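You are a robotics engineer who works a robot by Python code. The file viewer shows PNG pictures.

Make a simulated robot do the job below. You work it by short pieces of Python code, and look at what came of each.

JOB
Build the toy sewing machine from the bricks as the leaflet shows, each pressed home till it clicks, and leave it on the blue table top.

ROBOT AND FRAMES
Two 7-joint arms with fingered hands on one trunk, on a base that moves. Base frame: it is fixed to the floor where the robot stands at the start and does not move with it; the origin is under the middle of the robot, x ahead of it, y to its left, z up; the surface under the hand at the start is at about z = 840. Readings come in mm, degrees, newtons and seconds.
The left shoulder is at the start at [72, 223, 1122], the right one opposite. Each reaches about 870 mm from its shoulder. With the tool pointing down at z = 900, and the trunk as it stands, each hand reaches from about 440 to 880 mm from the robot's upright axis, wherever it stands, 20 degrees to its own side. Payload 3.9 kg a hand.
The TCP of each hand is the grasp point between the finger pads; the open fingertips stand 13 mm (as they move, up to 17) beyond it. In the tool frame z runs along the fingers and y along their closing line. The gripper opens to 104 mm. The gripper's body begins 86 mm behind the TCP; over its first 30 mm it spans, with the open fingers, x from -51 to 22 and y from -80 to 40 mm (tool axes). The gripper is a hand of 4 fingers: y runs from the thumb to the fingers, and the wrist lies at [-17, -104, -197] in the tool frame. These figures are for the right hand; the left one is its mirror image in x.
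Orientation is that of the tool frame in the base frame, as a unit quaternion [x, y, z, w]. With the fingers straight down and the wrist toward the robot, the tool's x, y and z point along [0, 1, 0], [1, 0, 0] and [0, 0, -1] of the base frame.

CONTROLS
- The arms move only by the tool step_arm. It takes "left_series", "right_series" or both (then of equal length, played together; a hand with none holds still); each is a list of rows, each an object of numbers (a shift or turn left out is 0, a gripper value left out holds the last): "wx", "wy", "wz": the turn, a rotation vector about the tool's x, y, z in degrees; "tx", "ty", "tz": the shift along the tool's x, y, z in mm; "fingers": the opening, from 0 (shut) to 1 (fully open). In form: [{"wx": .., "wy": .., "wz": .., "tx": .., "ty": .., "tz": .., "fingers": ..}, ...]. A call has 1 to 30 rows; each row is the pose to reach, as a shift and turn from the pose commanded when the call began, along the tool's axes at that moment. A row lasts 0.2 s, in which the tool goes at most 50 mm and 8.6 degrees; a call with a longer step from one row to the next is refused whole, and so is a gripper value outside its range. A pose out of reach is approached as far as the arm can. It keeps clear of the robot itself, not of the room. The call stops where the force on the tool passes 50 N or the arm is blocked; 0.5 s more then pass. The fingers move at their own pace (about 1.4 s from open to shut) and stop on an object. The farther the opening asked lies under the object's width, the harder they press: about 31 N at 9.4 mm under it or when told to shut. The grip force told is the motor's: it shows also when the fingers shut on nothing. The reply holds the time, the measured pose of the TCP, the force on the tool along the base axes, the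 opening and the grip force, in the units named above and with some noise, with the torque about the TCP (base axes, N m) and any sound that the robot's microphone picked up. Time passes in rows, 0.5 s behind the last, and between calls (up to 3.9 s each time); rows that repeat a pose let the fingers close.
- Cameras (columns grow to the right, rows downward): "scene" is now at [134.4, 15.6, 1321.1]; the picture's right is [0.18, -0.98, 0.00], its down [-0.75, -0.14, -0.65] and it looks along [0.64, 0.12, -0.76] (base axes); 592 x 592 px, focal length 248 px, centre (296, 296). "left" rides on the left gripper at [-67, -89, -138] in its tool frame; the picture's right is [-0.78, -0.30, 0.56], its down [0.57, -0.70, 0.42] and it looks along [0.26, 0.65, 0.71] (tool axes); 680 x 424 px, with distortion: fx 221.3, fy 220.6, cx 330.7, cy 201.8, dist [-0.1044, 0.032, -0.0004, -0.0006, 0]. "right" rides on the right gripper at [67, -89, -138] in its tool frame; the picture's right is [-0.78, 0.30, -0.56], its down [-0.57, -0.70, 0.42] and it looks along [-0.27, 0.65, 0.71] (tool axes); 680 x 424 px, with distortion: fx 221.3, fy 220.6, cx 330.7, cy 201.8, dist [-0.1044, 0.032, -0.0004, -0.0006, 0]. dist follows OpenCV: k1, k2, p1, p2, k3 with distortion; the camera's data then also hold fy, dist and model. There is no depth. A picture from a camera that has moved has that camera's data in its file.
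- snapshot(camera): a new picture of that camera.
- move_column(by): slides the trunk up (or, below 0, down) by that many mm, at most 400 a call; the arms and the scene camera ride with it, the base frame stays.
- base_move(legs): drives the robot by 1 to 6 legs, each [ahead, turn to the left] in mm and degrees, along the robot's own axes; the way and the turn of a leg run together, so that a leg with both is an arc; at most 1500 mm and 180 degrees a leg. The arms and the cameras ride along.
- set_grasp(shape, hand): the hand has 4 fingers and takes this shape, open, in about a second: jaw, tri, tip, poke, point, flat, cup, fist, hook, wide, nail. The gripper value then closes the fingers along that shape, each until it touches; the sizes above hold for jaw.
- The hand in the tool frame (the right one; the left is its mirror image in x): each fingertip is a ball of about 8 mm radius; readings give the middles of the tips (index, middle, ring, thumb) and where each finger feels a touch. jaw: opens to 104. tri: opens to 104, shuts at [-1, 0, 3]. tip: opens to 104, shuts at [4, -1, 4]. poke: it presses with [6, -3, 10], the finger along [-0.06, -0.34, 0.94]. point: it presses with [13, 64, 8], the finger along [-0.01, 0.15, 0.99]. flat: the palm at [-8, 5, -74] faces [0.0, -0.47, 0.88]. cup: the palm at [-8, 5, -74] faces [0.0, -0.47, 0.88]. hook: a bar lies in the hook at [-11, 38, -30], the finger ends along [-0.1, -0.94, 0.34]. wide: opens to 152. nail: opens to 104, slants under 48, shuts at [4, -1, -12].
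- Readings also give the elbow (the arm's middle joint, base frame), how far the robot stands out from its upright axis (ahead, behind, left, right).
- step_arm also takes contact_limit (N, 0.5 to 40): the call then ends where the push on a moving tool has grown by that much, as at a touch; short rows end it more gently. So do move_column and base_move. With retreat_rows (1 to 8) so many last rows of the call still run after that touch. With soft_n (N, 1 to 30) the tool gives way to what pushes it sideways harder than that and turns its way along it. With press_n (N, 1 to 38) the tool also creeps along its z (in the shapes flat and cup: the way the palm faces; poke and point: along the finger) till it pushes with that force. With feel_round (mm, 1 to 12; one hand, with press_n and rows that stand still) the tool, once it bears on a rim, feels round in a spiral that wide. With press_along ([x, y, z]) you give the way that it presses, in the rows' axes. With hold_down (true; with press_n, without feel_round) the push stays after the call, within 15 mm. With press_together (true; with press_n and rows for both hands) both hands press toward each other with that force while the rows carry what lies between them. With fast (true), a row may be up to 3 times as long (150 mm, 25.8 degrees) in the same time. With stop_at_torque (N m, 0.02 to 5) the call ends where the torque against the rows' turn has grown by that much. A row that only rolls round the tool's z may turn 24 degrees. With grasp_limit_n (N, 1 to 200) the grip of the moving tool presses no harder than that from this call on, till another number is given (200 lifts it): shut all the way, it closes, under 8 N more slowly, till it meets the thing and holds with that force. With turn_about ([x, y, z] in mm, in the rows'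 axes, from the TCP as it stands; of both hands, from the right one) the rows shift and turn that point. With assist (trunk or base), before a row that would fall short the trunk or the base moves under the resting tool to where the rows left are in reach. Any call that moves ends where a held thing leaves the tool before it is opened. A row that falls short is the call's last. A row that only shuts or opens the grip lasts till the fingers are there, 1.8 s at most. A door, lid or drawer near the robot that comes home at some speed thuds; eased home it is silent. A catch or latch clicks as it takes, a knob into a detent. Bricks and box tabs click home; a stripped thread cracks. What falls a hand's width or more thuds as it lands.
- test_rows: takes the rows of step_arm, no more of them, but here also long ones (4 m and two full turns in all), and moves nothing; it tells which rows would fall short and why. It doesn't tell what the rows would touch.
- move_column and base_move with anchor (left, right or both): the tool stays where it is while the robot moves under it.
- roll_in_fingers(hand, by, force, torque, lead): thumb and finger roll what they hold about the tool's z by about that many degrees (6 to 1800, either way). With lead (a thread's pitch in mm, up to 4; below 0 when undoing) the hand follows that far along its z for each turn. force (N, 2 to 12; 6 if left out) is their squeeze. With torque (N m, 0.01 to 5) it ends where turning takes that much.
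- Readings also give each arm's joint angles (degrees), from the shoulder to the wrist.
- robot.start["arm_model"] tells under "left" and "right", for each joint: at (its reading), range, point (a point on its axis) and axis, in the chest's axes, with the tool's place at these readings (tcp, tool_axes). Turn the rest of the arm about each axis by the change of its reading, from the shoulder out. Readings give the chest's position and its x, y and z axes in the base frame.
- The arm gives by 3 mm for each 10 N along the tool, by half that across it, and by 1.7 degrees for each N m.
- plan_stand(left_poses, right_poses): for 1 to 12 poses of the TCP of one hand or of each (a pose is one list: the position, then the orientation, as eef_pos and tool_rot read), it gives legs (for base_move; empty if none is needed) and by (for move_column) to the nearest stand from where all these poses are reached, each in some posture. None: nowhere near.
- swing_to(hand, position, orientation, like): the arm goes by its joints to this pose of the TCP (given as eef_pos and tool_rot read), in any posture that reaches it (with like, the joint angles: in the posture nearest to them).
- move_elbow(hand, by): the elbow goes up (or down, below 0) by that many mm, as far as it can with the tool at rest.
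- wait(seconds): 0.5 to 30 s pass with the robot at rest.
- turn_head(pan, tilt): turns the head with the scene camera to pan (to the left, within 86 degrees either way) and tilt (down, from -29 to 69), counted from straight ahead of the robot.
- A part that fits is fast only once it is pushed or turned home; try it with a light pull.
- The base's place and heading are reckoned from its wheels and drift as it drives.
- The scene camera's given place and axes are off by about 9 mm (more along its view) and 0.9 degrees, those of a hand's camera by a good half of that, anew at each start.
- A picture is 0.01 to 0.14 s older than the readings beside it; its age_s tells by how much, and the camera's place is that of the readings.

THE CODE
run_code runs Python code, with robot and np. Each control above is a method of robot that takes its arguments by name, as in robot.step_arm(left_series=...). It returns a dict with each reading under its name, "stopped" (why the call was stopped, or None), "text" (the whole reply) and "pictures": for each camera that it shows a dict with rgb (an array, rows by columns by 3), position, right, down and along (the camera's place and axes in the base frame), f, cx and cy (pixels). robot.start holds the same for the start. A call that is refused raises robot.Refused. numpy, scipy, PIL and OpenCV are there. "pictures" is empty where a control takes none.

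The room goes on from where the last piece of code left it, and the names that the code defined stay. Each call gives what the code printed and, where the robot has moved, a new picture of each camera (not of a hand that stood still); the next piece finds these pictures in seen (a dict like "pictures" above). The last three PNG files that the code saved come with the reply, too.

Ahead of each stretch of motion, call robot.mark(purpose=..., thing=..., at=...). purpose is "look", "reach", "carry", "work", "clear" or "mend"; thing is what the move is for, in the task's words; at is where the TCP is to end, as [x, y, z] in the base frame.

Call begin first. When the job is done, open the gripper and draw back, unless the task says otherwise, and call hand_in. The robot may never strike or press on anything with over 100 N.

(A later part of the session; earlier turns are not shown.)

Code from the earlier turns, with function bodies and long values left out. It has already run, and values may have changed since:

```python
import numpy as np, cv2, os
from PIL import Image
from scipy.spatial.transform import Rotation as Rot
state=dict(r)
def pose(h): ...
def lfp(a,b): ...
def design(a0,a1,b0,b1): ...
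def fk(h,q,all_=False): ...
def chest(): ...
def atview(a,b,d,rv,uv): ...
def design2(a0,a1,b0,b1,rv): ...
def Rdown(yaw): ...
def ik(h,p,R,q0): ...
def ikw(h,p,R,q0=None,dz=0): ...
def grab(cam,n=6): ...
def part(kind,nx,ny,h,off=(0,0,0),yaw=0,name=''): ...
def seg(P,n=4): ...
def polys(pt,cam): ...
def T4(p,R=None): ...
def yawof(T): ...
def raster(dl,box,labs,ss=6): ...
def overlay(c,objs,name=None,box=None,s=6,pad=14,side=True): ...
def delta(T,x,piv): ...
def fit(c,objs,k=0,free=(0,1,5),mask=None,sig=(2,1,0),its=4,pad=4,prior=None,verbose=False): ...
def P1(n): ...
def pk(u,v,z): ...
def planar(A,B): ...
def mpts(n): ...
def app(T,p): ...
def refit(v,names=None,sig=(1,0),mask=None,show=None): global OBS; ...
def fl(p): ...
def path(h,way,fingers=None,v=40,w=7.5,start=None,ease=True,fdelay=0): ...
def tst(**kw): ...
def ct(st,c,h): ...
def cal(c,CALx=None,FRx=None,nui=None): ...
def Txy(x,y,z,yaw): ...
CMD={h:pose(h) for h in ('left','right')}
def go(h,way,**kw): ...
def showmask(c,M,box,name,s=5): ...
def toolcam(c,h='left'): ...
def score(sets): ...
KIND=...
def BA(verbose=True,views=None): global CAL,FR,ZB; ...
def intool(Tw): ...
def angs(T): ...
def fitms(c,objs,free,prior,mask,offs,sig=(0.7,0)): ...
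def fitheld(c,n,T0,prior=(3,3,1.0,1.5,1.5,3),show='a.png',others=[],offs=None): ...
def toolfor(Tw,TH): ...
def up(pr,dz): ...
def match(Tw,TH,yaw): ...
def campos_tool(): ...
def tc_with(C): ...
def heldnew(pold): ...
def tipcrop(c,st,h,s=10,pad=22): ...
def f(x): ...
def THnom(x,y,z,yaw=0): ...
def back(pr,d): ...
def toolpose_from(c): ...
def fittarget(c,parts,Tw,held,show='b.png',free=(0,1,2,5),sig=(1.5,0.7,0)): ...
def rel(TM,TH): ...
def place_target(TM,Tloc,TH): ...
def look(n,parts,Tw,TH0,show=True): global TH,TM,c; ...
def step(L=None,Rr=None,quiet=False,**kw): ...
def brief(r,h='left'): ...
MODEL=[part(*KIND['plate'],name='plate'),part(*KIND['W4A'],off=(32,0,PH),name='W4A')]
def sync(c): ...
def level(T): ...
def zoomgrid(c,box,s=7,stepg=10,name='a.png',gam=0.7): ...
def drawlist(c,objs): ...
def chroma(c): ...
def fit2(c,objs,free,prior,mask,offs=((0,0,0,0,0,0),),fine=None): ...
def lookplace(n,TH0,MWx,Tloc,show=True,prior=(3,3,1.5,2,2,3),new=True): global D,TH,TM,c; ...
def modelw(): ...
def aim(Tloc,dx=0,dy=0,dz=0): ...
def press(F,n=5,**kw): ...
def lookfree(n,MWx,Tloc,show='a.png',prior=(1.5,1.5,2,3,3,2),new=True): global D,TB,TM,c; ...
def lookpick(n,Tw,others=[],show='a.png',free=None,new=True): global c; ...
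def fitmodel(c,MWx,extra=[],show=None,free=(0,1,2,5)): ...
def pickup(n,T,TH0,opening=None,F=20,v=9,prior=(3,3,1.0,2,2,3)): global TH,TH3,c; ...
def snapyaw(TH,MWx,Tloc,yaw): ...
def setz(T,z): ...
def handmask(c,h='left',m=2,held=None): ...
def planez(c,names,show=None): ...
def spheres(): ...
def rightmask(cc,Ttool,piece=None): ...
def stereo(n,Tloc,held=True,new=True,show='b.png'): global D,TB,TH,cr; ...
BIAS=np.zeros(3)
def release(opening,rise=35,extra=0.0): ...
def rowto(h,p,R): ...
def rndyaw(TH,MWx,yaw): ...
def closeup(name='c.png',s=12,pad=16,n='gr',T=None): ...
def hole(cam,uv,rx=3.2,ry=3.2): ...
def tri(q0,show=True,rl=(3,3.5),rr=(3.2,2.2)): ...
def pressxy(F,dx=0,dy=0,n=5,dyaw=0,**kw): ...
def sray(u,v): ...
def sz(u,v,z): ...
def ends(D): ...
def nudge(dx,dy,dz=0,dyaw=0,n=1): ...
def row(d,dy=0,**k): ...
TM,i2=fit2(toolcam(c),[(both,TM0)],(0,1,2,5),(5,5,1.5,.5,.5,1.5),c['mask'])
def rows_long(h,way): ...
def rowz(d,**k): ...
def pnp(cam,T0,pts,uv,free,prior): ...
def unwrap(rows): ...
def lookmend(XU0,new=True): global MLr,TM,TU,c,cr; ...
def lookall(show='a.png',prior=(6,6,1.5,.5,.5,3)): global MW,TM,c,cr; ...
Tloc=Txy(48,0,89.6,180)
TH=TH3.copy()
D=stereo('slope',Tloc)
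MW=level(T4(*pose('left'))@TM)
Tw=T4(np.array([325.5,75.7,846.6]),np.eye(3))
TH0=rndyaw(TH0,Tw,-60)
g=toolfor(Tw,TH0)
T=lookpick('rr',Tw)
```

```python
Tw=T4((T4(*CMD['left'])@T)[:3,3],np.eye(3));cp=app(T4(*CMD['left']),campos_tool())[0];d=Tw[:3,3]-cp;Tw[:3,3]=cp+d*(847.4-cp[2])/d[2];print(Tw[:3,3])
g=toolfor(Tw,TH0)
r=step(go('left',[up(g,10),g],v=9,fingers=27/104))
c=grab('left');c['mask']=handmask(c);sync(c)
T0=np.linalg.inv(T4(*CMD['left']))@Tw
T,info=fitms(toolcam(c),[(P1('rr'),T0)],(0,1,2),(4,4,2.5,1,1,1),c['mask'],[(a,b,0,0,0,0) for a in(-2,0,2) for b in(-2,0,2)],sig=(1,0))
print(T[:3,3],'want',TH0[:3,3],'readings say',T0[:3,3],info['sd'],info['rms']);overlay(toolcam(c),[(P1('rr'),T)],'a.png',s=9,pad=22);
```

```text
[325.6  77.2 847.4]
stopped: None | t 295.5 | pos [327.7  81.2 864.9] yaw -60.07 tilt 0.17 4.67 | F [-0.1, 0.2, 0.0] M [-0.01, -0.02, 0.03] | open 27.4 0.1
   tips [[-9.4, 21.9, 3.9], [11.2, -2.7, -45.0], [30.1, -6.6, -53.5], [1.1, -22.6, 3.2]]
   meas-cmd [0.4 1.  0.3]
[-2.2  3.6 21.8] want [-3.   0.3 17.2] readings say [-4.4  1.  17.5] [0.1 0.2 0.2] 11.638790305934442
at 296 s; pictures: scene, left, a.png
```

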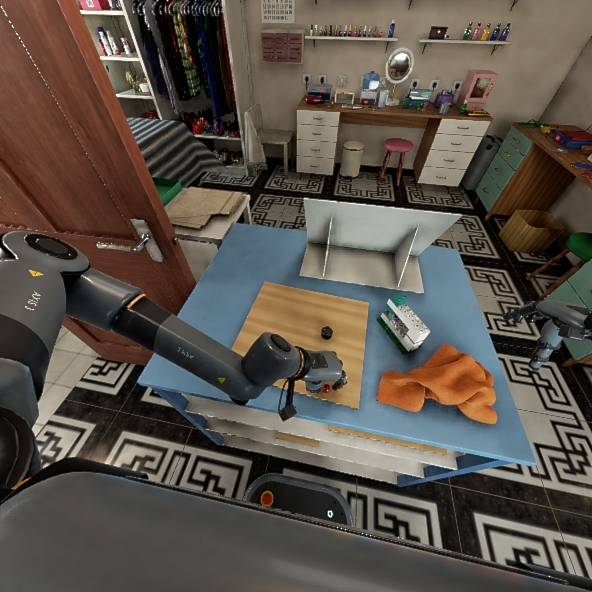

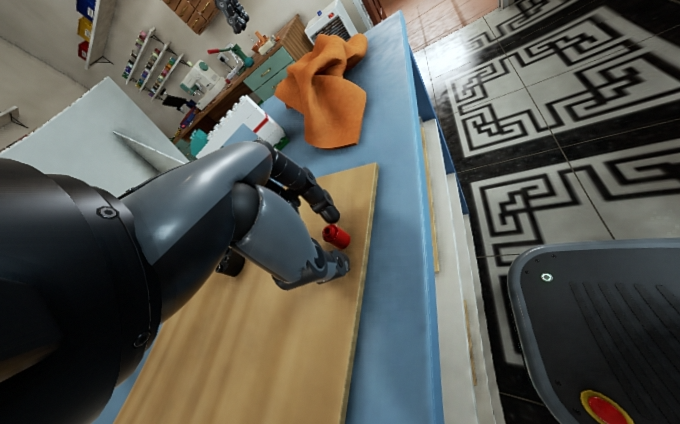

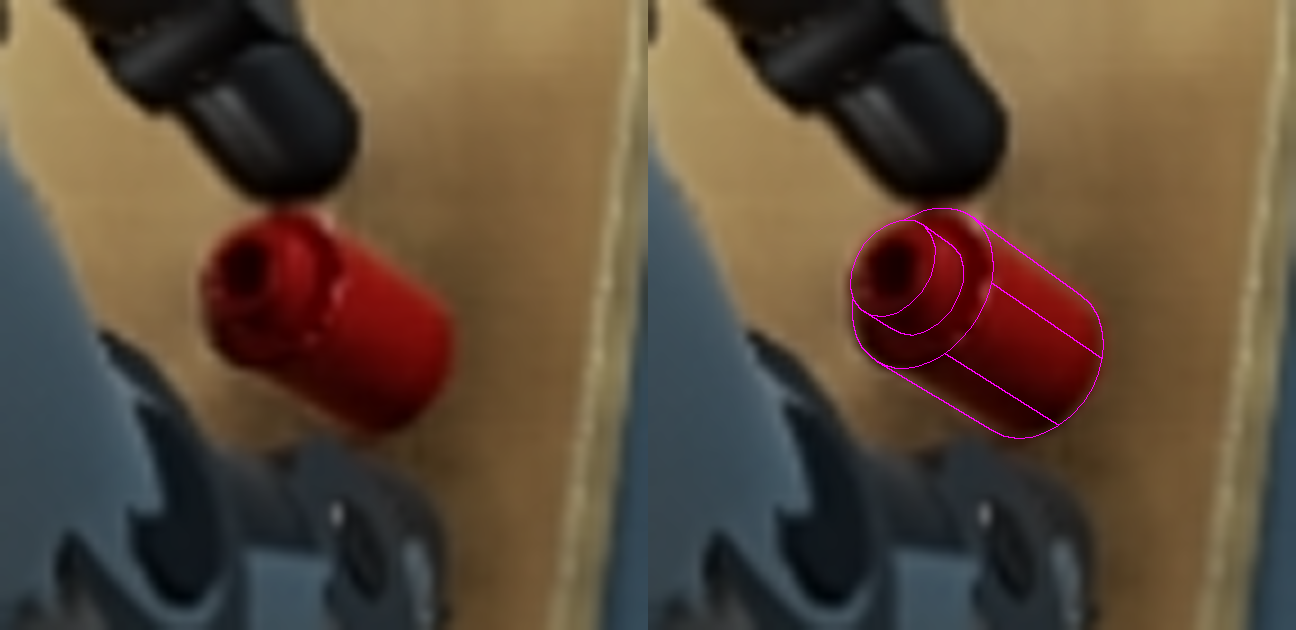

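```python
rw=dict(tx=-0.6,ty=1.0,tz=1.0)
r=step([rw,dict(rw),dict(rw,fingers=0.0),dict(rw,fingers=0.0)],grasp_limit_n=11)
c=grab('left');c['mask']=handmask(c,held=(P1('rr'),TH0));TH3,TH=fitheld(c,'rr',TH0,prior=(3,3,1,3,3,3))
```

```text
stopped: None | t 297.7 | pos [327.4  80.6 864. ] yaw -60.07 tilt 0.17 4.67 | F [-0.3, 0.1, 1.2] M [-0.01, -0.03, -0.02] | open 10.8 11.0
   tips [[-7.9, 11.1, 4.5], [11.1, -3.1, -52.6], [30.6, -7.4, -59.3], [2.4, -14.2, 2.3]]
   >> left_mean force: [-0.21, 0.03, 0.01]
   >> left_touch: [[-4.7, 5.8, 4.0], -, -, [0.0, -7.5, 2.9]]
   meas-cmd [-0.8  0.4  0.1]
held3 rr [-1.83  0.41 17.25] [ 4.89 -1.31 29.98] 13.9
held6 rr [-2.3   2.54 17.99] [-1.04 -3.46 30.09] sd [0.24 0.37 0.51 0.9  0.76] 12.9
at 298 s; pictures: scene, left, a.png
```

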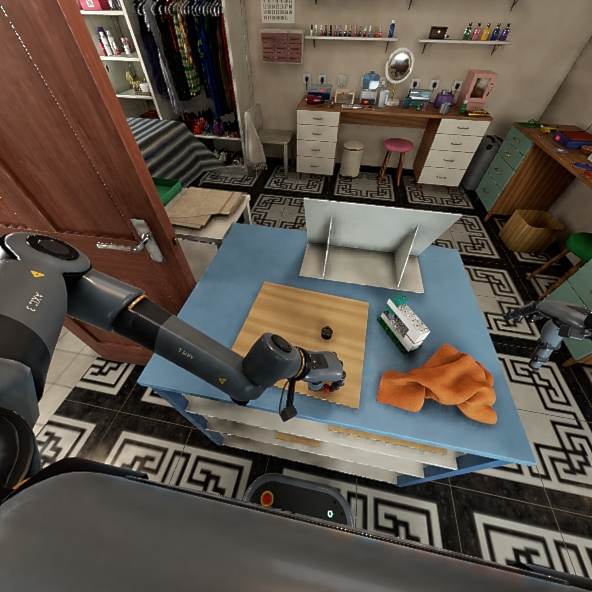

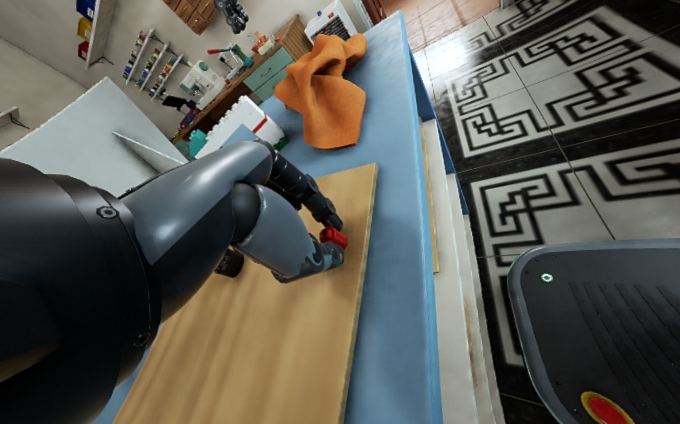

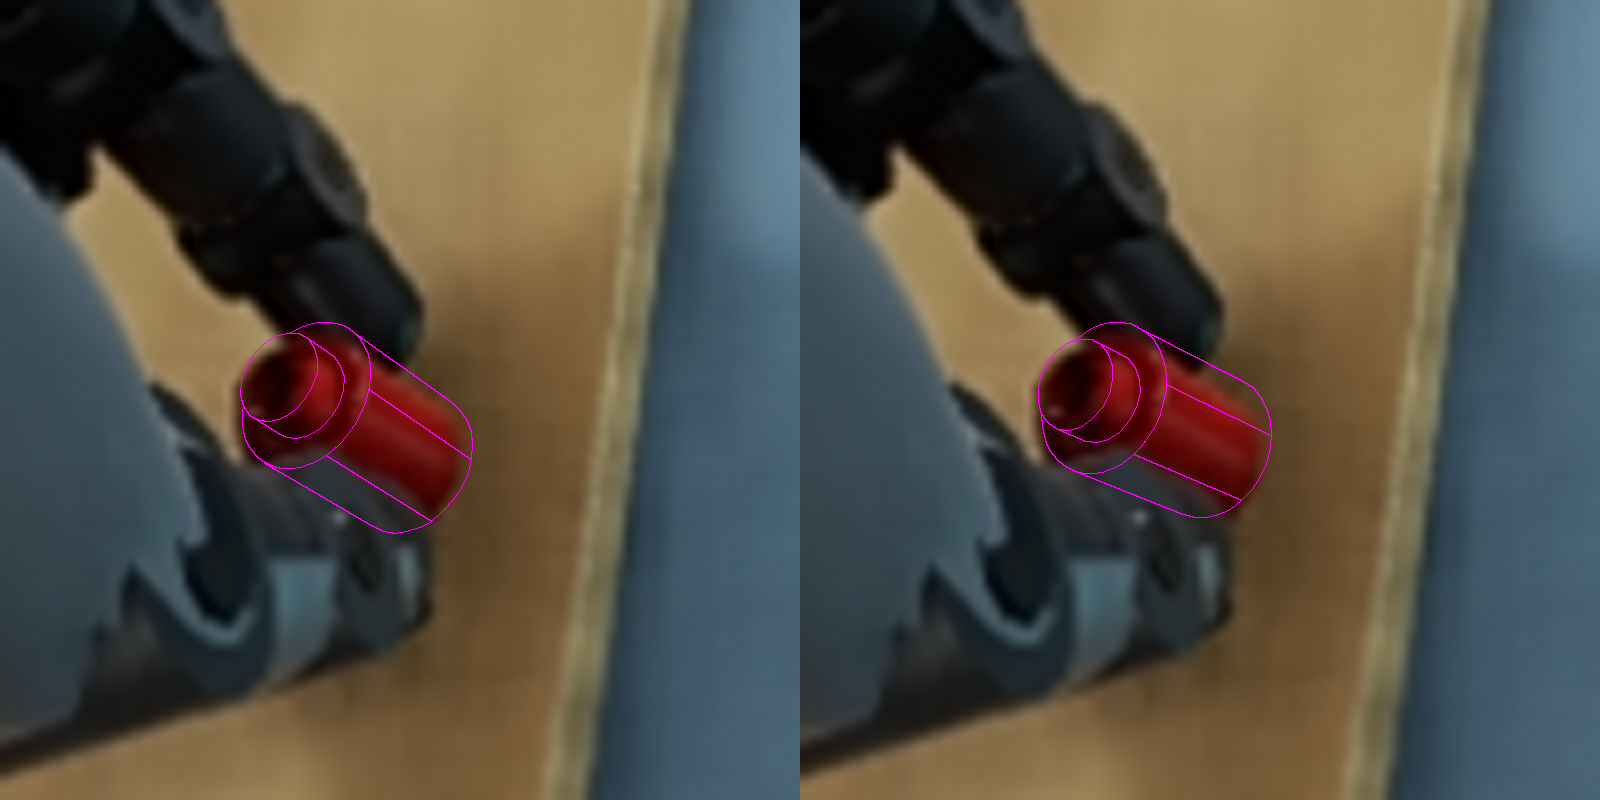

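```python
Tloc=Txy(-8,8,89.6,0)
TH=rndyaw(TH3.copy(),MW,-46);g=toolfor(MW@Tloc,TH);print(g[0],g[1].apply([0,1,0]))
robot.mark(purpose='carry',thing='red round 1x1 brick',at=fl(g[0]))
prev=c['rgb'].copy()
r=step([rowz(4),rowz(11),rowz(18)])
c=grab('left');c['mask']=handmask(c,held=(P1('rr'),TH))
Image.fromarray(np.concatenate([cv2.resize(a[205:275,300:370],None,fx=10,fy=10,interpolation=cv2.INTER_CUBIC) for a in (prev,c['rgb'])],1)).save('a.png')
```

```text
[530.1 -99.1 944.7] [ 0.7 -0.7  0.1]
stopped: None | t 298.7 | pos [325.9  80.8 881. ] yaw -60.07 tilt 0.17 4.67 | F [-0.6, -0.2, 0.2] M [0.01, 0.01, 0.01] | open 10.3 11.0
   tips [[-7.9, 11.1, 4.5], [10.9, -2.6, -58.8], [30.6, -5.0, -63.6], [0.5, -14.1, 3.2]]
   >> left_touch: [[-5.6, 6.9, 4.4], -, -, [-0.8, -8.1, 3.2]]
   meas-cmd [-2.3  0.6 -0.9]
at 299 s; pictures: scene, left, a.png
```

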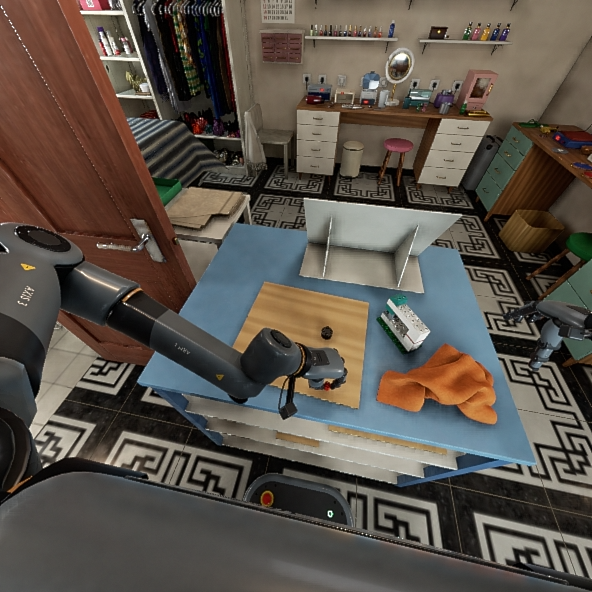

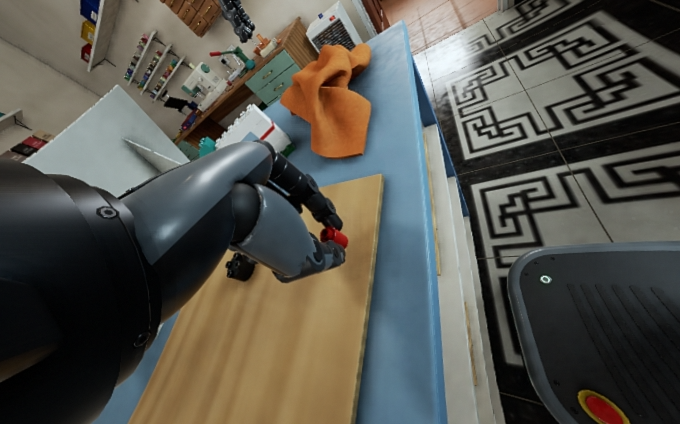

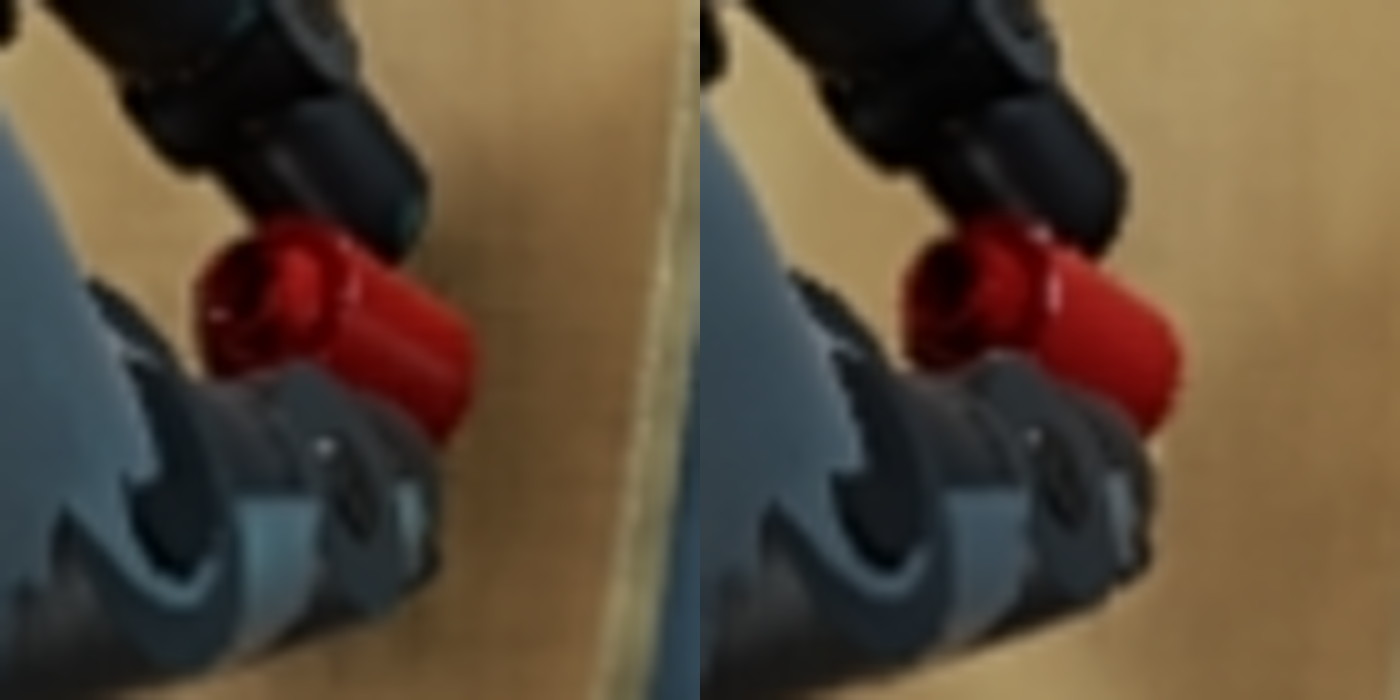

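```python
_hm2=handmask
def handmask(c,h='left',m=2,held=None):
    M=_hm2(c,h,m,held)
    if state['left_shape']=='tip' and state['left_opening']<14:
        E=np.zeros(M.shape,np.uint8);cv2.fillPoly(E,[np.array([(316,241),(321,243),(326,241),(330,240),(334,241),(340,246),(344,249),(346,255),(346,263),(338,268),(316,268)])],1)
        M=M|(cv2.dilate(E,np.ones((3,3),np.uint8))>0)
    return M
sync(c);p0,R0=CMD['left']
r=step(go('left',[(p0+[12,-10,30],R0),(np.array([455,-25,962.]),g[1]),(g[0]+[-22,20,26],g[1]),up(g,20),up(g,10)],v=38))
D=lookplace('rr',TH,MW,Tloc,prior=(2,2,1.5,3,3,2)); D=stereo('rr',Tloc);closeup(n='rr')
```

```text
stopped: None | t 301.2 | pos [529.6 -99.6 955.8] yaw -45.90 tilt -0.11 5.14 | F [-0.3, 0.8, 0.9] M [-0.05, 0.01, 0.0] | open 10.3 11.3
   tips [[-7.9, 11.1, 4.5], [10.9, -2.6, -58.8], [30.6, -5.0, -63.6], [0.5, -14.1, 3.2]]
   >> left_touch: [[-6.2, 7.1, 4.0], -, -, [-0.7, -8.0, 2.8]]
   meas-cmd [-0.5 -0.5  1.1]
held [-0.14  2.01 18.95] [ 0.66 -0.57  7.81] sd [0.21 0.3  0.46 0.61 0.47] 12.5
model [  7.34  -0.35 117.04] [ 5.06 -0.19  8.75] coarse [  7.49   0.15 118.01] 8.84 guess [  6.53   0.38 117.9 ] 7.87 sd [0.02 0.03 0.07 0.02] 14.1
OFFSET [-0.01 -2.87  8.34] yaw,pitch,roll [ 0.92  0.12 -4.42]
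left  [-0.01 -2.87  8.34] [ 0.92  0.12 -4.42]
right [ 1.87 -0.46  7.62] [ 0.91  0.32 -3.23]
BOTH  [-0.91 -1.29  9.99] [ 0.91  0.22 -3.82]
rms 15.9 20.4 right model [ 541.45 -101.65  836.76] 34.86
at 301 s; pictures: scene, left, a.png, b.png, c.png
```

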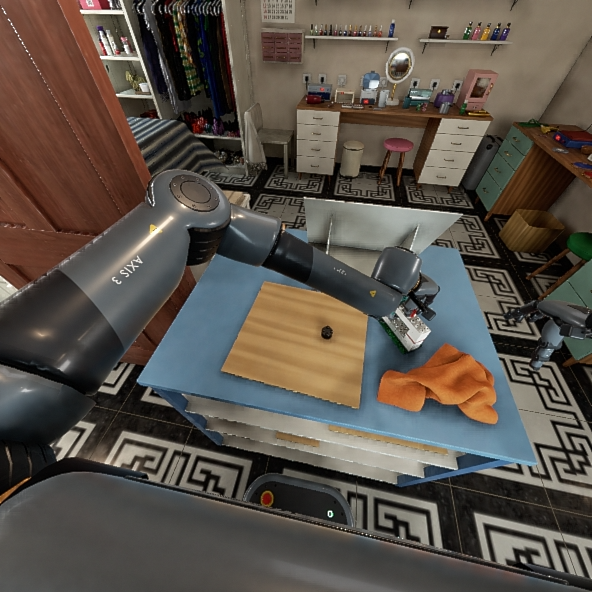

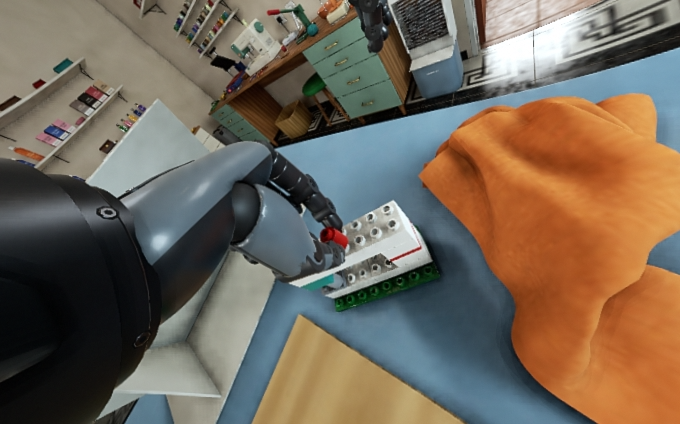

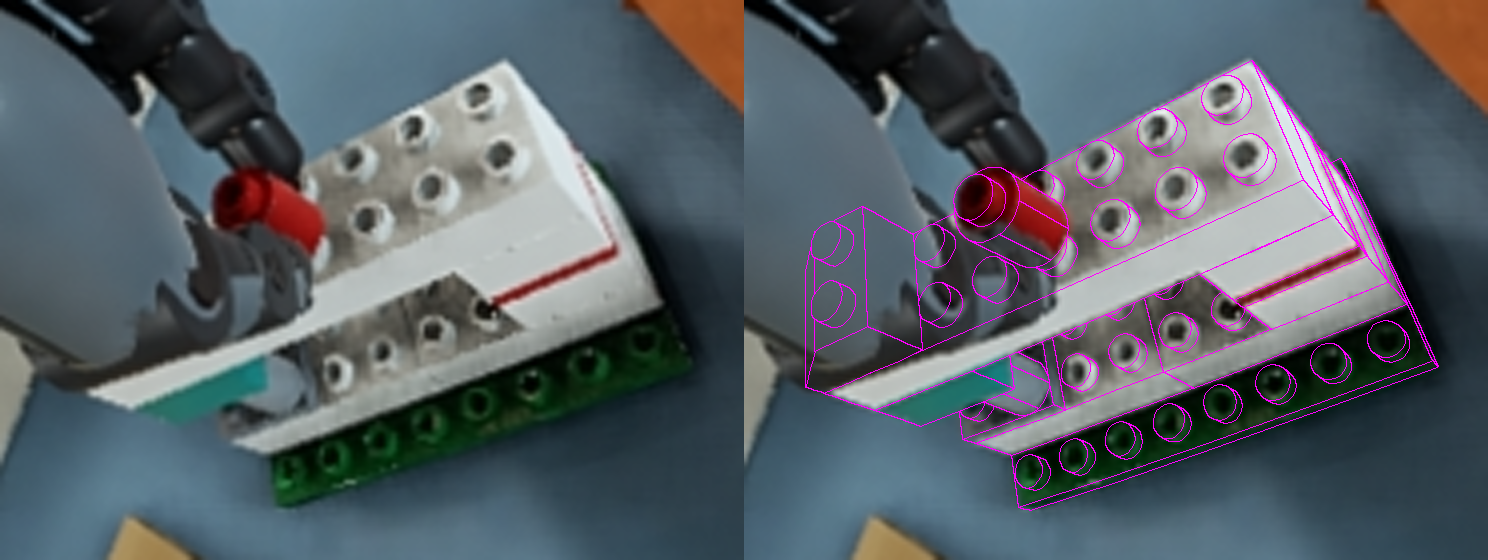

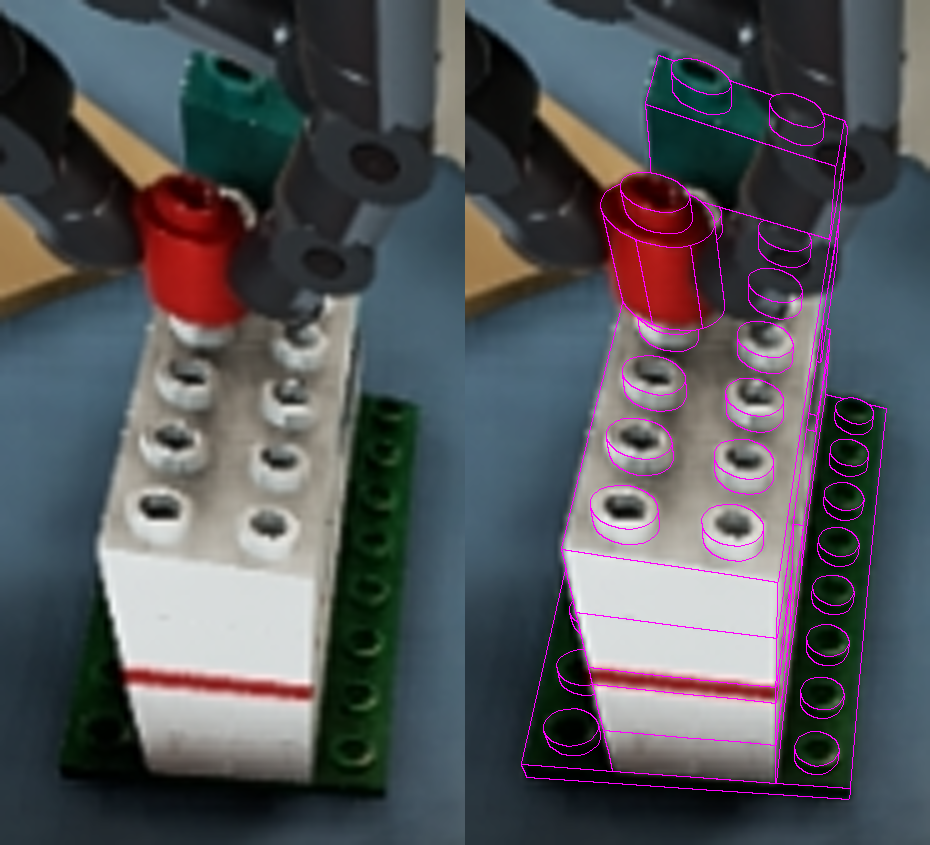

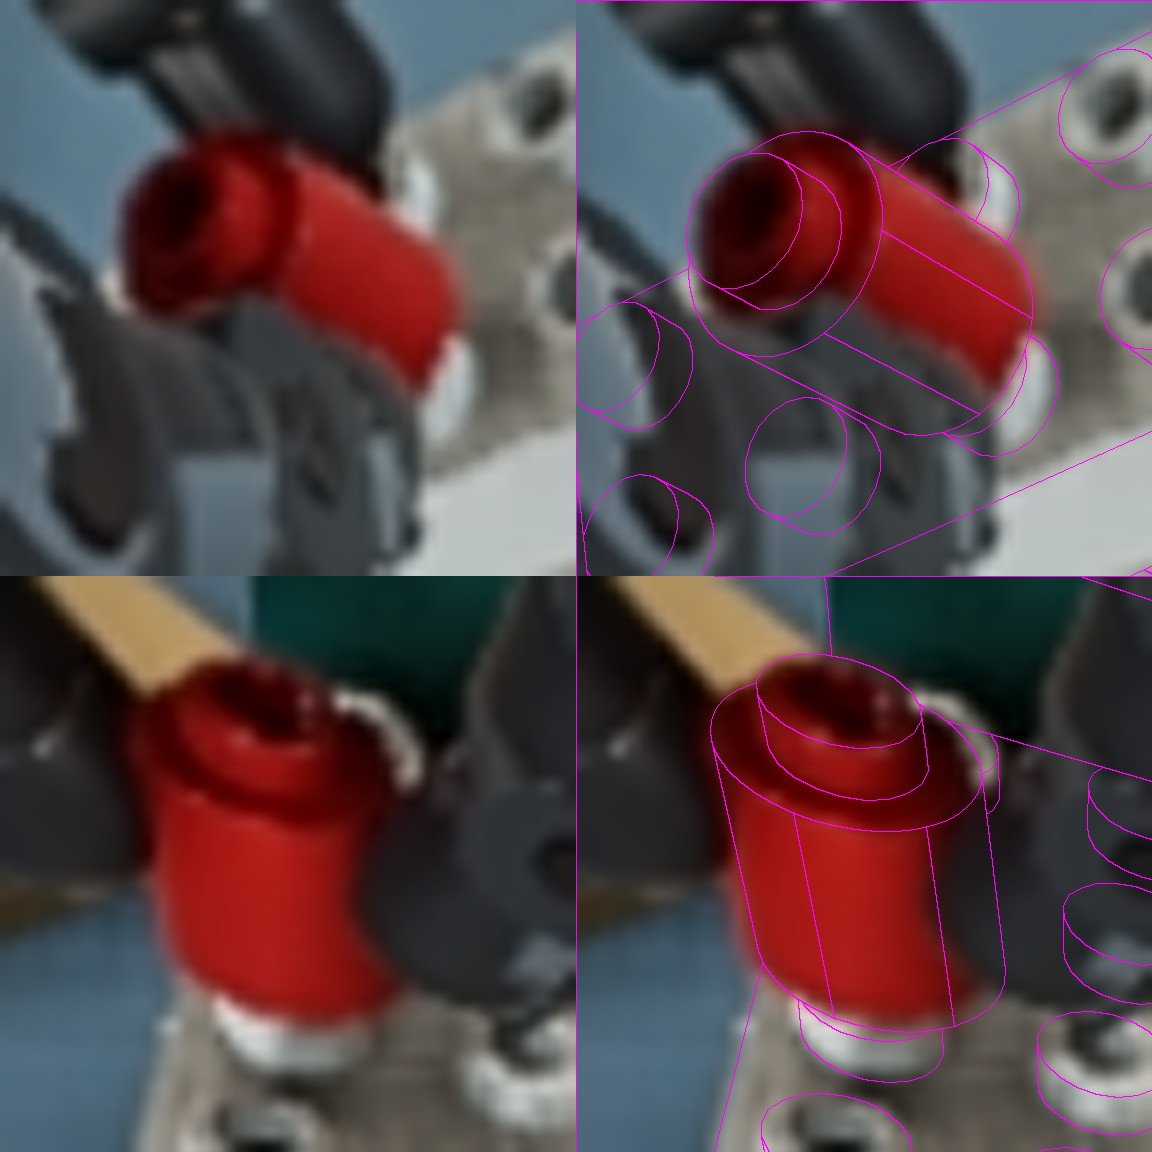

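```python
print(pose('left'),CMD['left'][0]); print(TH,TM,MW,Tloc); print(KIND)
```

```text
(array([529.6, -99.6, 955.8]), Rotation.from_matrix(array([[ 0.7,  0.7,  0.1],
                            [ 0.7, -0.7, -0.1],
                            [-0. ,  0.1, -1. ]]))) [ 529.3 -100.1  955.4]
[[ 1.   0.1  0.  -0.8]
 [ 0.1 -1.   0.   0.5]
 [ 0.  -0.  -1.  17.2]
 [ 0.   0.   0.   1. ]] [[  1.    0.2  -0.    7.3]
 [  0.2  -1.    0.1  -0.4]
 [  0.   -0.1  -1.  117. ]
 [  0.    0.    0.    1. ]] [[   0.8   -0.6    0.   541.3]
 [   0.6    0.8    0.  -103.4]
 [   0.     0.     1.   838. ]
 [   0.     0.     0.     1. ]] [[ 1.  -0.   0.  -8. ]
 [ 0.   1.   0.   8. ]
 [ 0.   0.   1.  89.6]
 [ 0.   0.   0.   1. ]]
{'plate': ('box', 8, 4, 6.4), 'W4A': ('box', 4, 2, 19.2), 'W4B': ('box', 4, 2, 19.2), 'W2a': ('box', 2, 2, 19.2), 'W2b': ('box', 2, 2, 19.2), 'W8': ('box', 8, 2, 19.2), 'slope': ('slope', 2, 2, 19.2), 'rplate': ('box', 2, 2, 6.4), 'gplate': ('box', 2, 2, 6.4), 'gr': ('round', 1, 1, 19.2), 'rr': ('round', 1, 1, 19.2), 'black': ('round', 2, 2, 19.2), 'teal': ('box', 2, 2, 19.2)}
at 301 s; pictures: none, as the robot has not moved
```

```python
with np.printoptions(precision=3):
    print(TH,angs(TH)); print(TM,angs(TM)); print(BIAS)
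    MW=modelw(); print(MW)
    g=aim(Tloc,0,0,5.5); print(g[0],g[1].as_matrix(), CMD['left'][1].as_matrix())
D=lookplace('rr',TH,MW,Tloc,prior=(1,1,.7,1,1,3)); D=stereo('rr',Tloc); closeup(n='rr')
```

```text
[[ 0.991  0.136  0.009 -0.787]
 [ 0.136 -0.99   0.023  0.467]
 [ 0.012 -0.021 -1.    17.155]
 [ 0.     0.     0.     1.   ]] [ 1.26  -0.628  7.807]
[[  0.988   0.152  -0.003   7.342]
 [  0.152  -0.984   0.088  -0.355]
 [  0.01   -0.088  -0.996 117.037]
 [  0.      0.      0.      1.   ]] [ 5.061 -0.187  8.748]
[0. 0. 0.]
[[   0.815   -0.579    0.     541.28 ]
 [   0.579    0.815    0.    -102.297]
 [   0.       0.       1.     838.796]
 [   0.       0.       0.       1.   ]]
[529.997 -99.352 951.043] [[ 0.729  0.684  0.022]
 [ 0.684 -0.729 -0.01 ]
 [ 0.009  0.023 -1.   ]] [[ 0.718  0.693  0.06 ]
 [ 0.696 -0.715 -0.065]
 [-0.002  0.088 -0.996]]
held [-0.03  1.58 18.66] [ 1.19 -0.33  7.81] sd [0.17 0.25 0.36 0.51 0.42] 11.6
model [  7.19  -0.5  116.68] [ 5.06 -0.26  8.8 ] coarse [  7.16  -0.22 117.65] 8.67 guess [  7.34  -0.35 117.04] 8.74 sd [0.02 0.03 0.07 0.02] 14.2
OFFSET [ 0.07 -2.58  8.24] yaw,pitch,roll [ 0.99 -0.15 -3.86]
left  [ 0.07 -2.58  8.24] [ 0.99 -0.15 -3.86]
right [ 2.51 -0.38  6.86] [ 0.98  0.28 -3.16]
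BOTH  [-0.7  -1.23  9.65] [ 0.98  0.06 -3.51]
rms 15.6 17.3 right model [ 541.19 -101.86  837.38] 34.93
at 301 s; pictures: a.png, b.png, c.png
```

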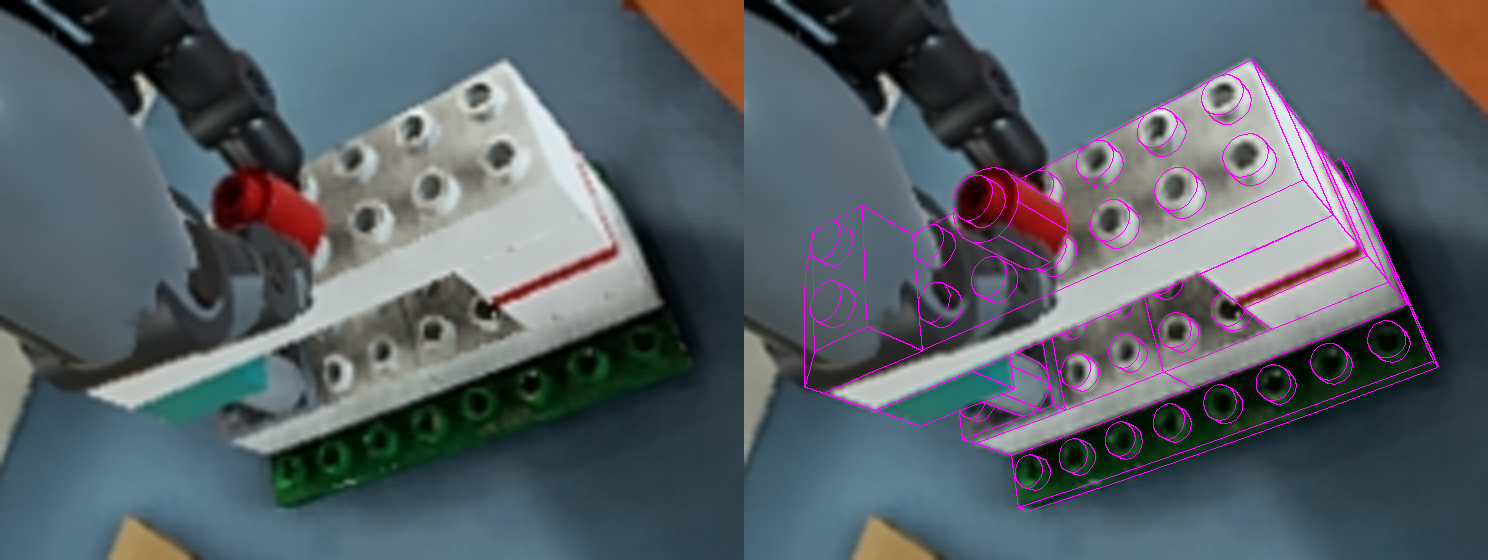

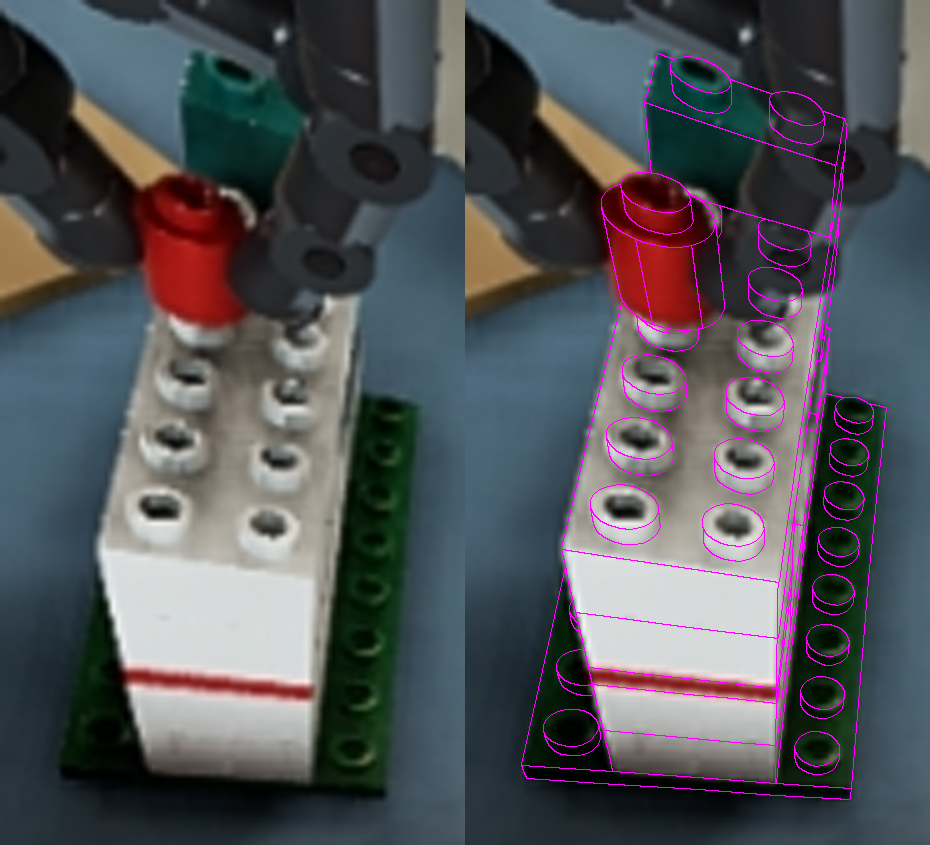

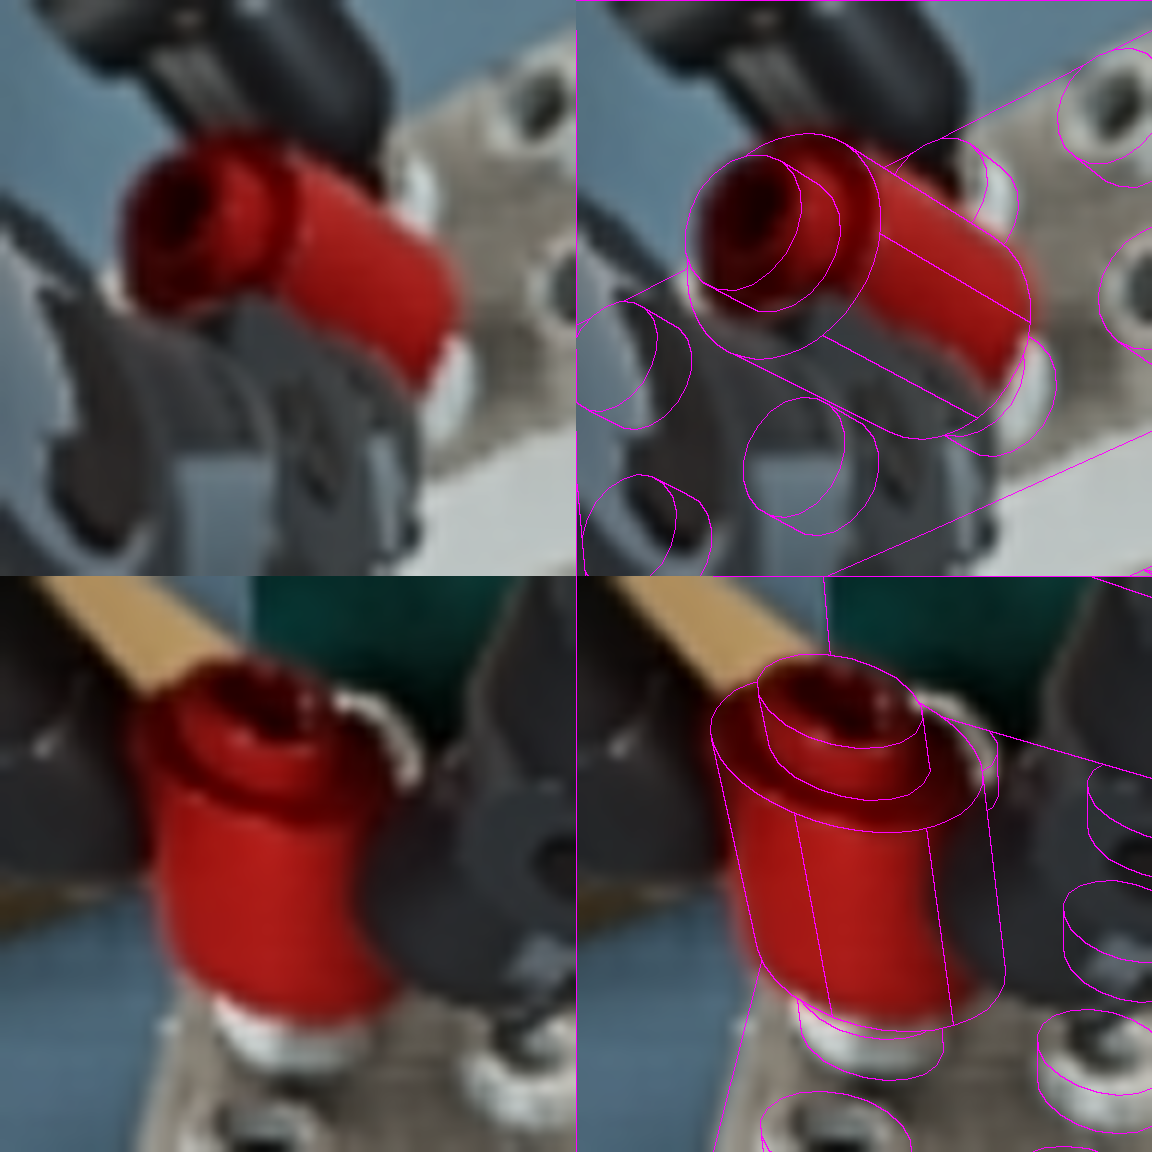

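```python
def rotabout(z,rx=0,ry=0):
    return Txy(0,0,z,0)@T4([0,0,0],Rot.from_euler('xy',[rx,ry],degrees=True))@Txy(0,0,-z,0)
TH=TH@rotabout(18,rx=2.0)
with np.printoptions(precision=2):
    D=np.linalg.inv(TM@Tloc)@TH;print(D[:3,3],Rot.from_matrix(D[:3,:3]).as_euler('ZYX',degrees=True))
MW=modelw(); g=aim(Tloc,0,0,5.5); print(g[0],np.degrees(g[1].as_matrix()[2,:2]))
robot.mark(purpose='carry',thing='red round 1x1 brick',at=[float(x) for x in g[0]])
r=step(go('left',[g],v=3))
D=lookplace('rr',TH,MW,Tloc,prior=(1,1,.7,1,1,3)); D=stereo('rr',Tloc); closeup(n='rr')
```

```text
[-0.71 -0.61  9.63] [ 0.98  0.06 -1.51]
[529.8 -99.5 951.3] [0.1 3.6]
stopped: None | t 301.9 | pos [ 529.6 -100.   950.6] yaw -46.79 tilt 0.31 3.57 | F [-0.4, -0.1, -0.6] M [-0.01, 0.02, 0.02] | open 10.3 11.0
   tips [[-7.9, 11.1, 4.5], [10.9, -2.6, -58.8], [30.6, -5.0, -63.6], [0.5, -14.1, 3.2]]
   >> left_touch: [[-5.9, 6.7, 3.0], -, -, [-1.3, -7.7, 3.1]]
   meas-cmd [-0.2 -0.5 -0.7]
held [-0.84  0.45 18.12] [ 3.37 -1.58  7.84] sd [0.16 0.29 0.39 0.6  0.53] 13.2
model [  5.72   1.49 112.69] [ 3.49 -0.47  7.88] coarse [  5.48   1.34 112.46] 7.85 guess [  5.98   1.99 111.82] 7.9 sd [0.02 0.04 0.07 0.02] 15.0
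OFFSET [ 0.18 -2.19  4.7 ] yaw,pitch,roll [ 0.   1.1 -0.2]
left  [ 0.18 -2.19  4.7 ] [ 0.   1.1 -0.2]
right [ 0.96 -1.43  5.29] [ 0.01  0.06 -0.65]
BOTH  [-0.11 -1.51  5.85] [ 0.    0.58 -0.42]
rms 15.4 17.1 right model [ 541.03 -102.53  838.17] 34.89
at 302 s; pictures: scene, left, a.png, b.png, c.png
```

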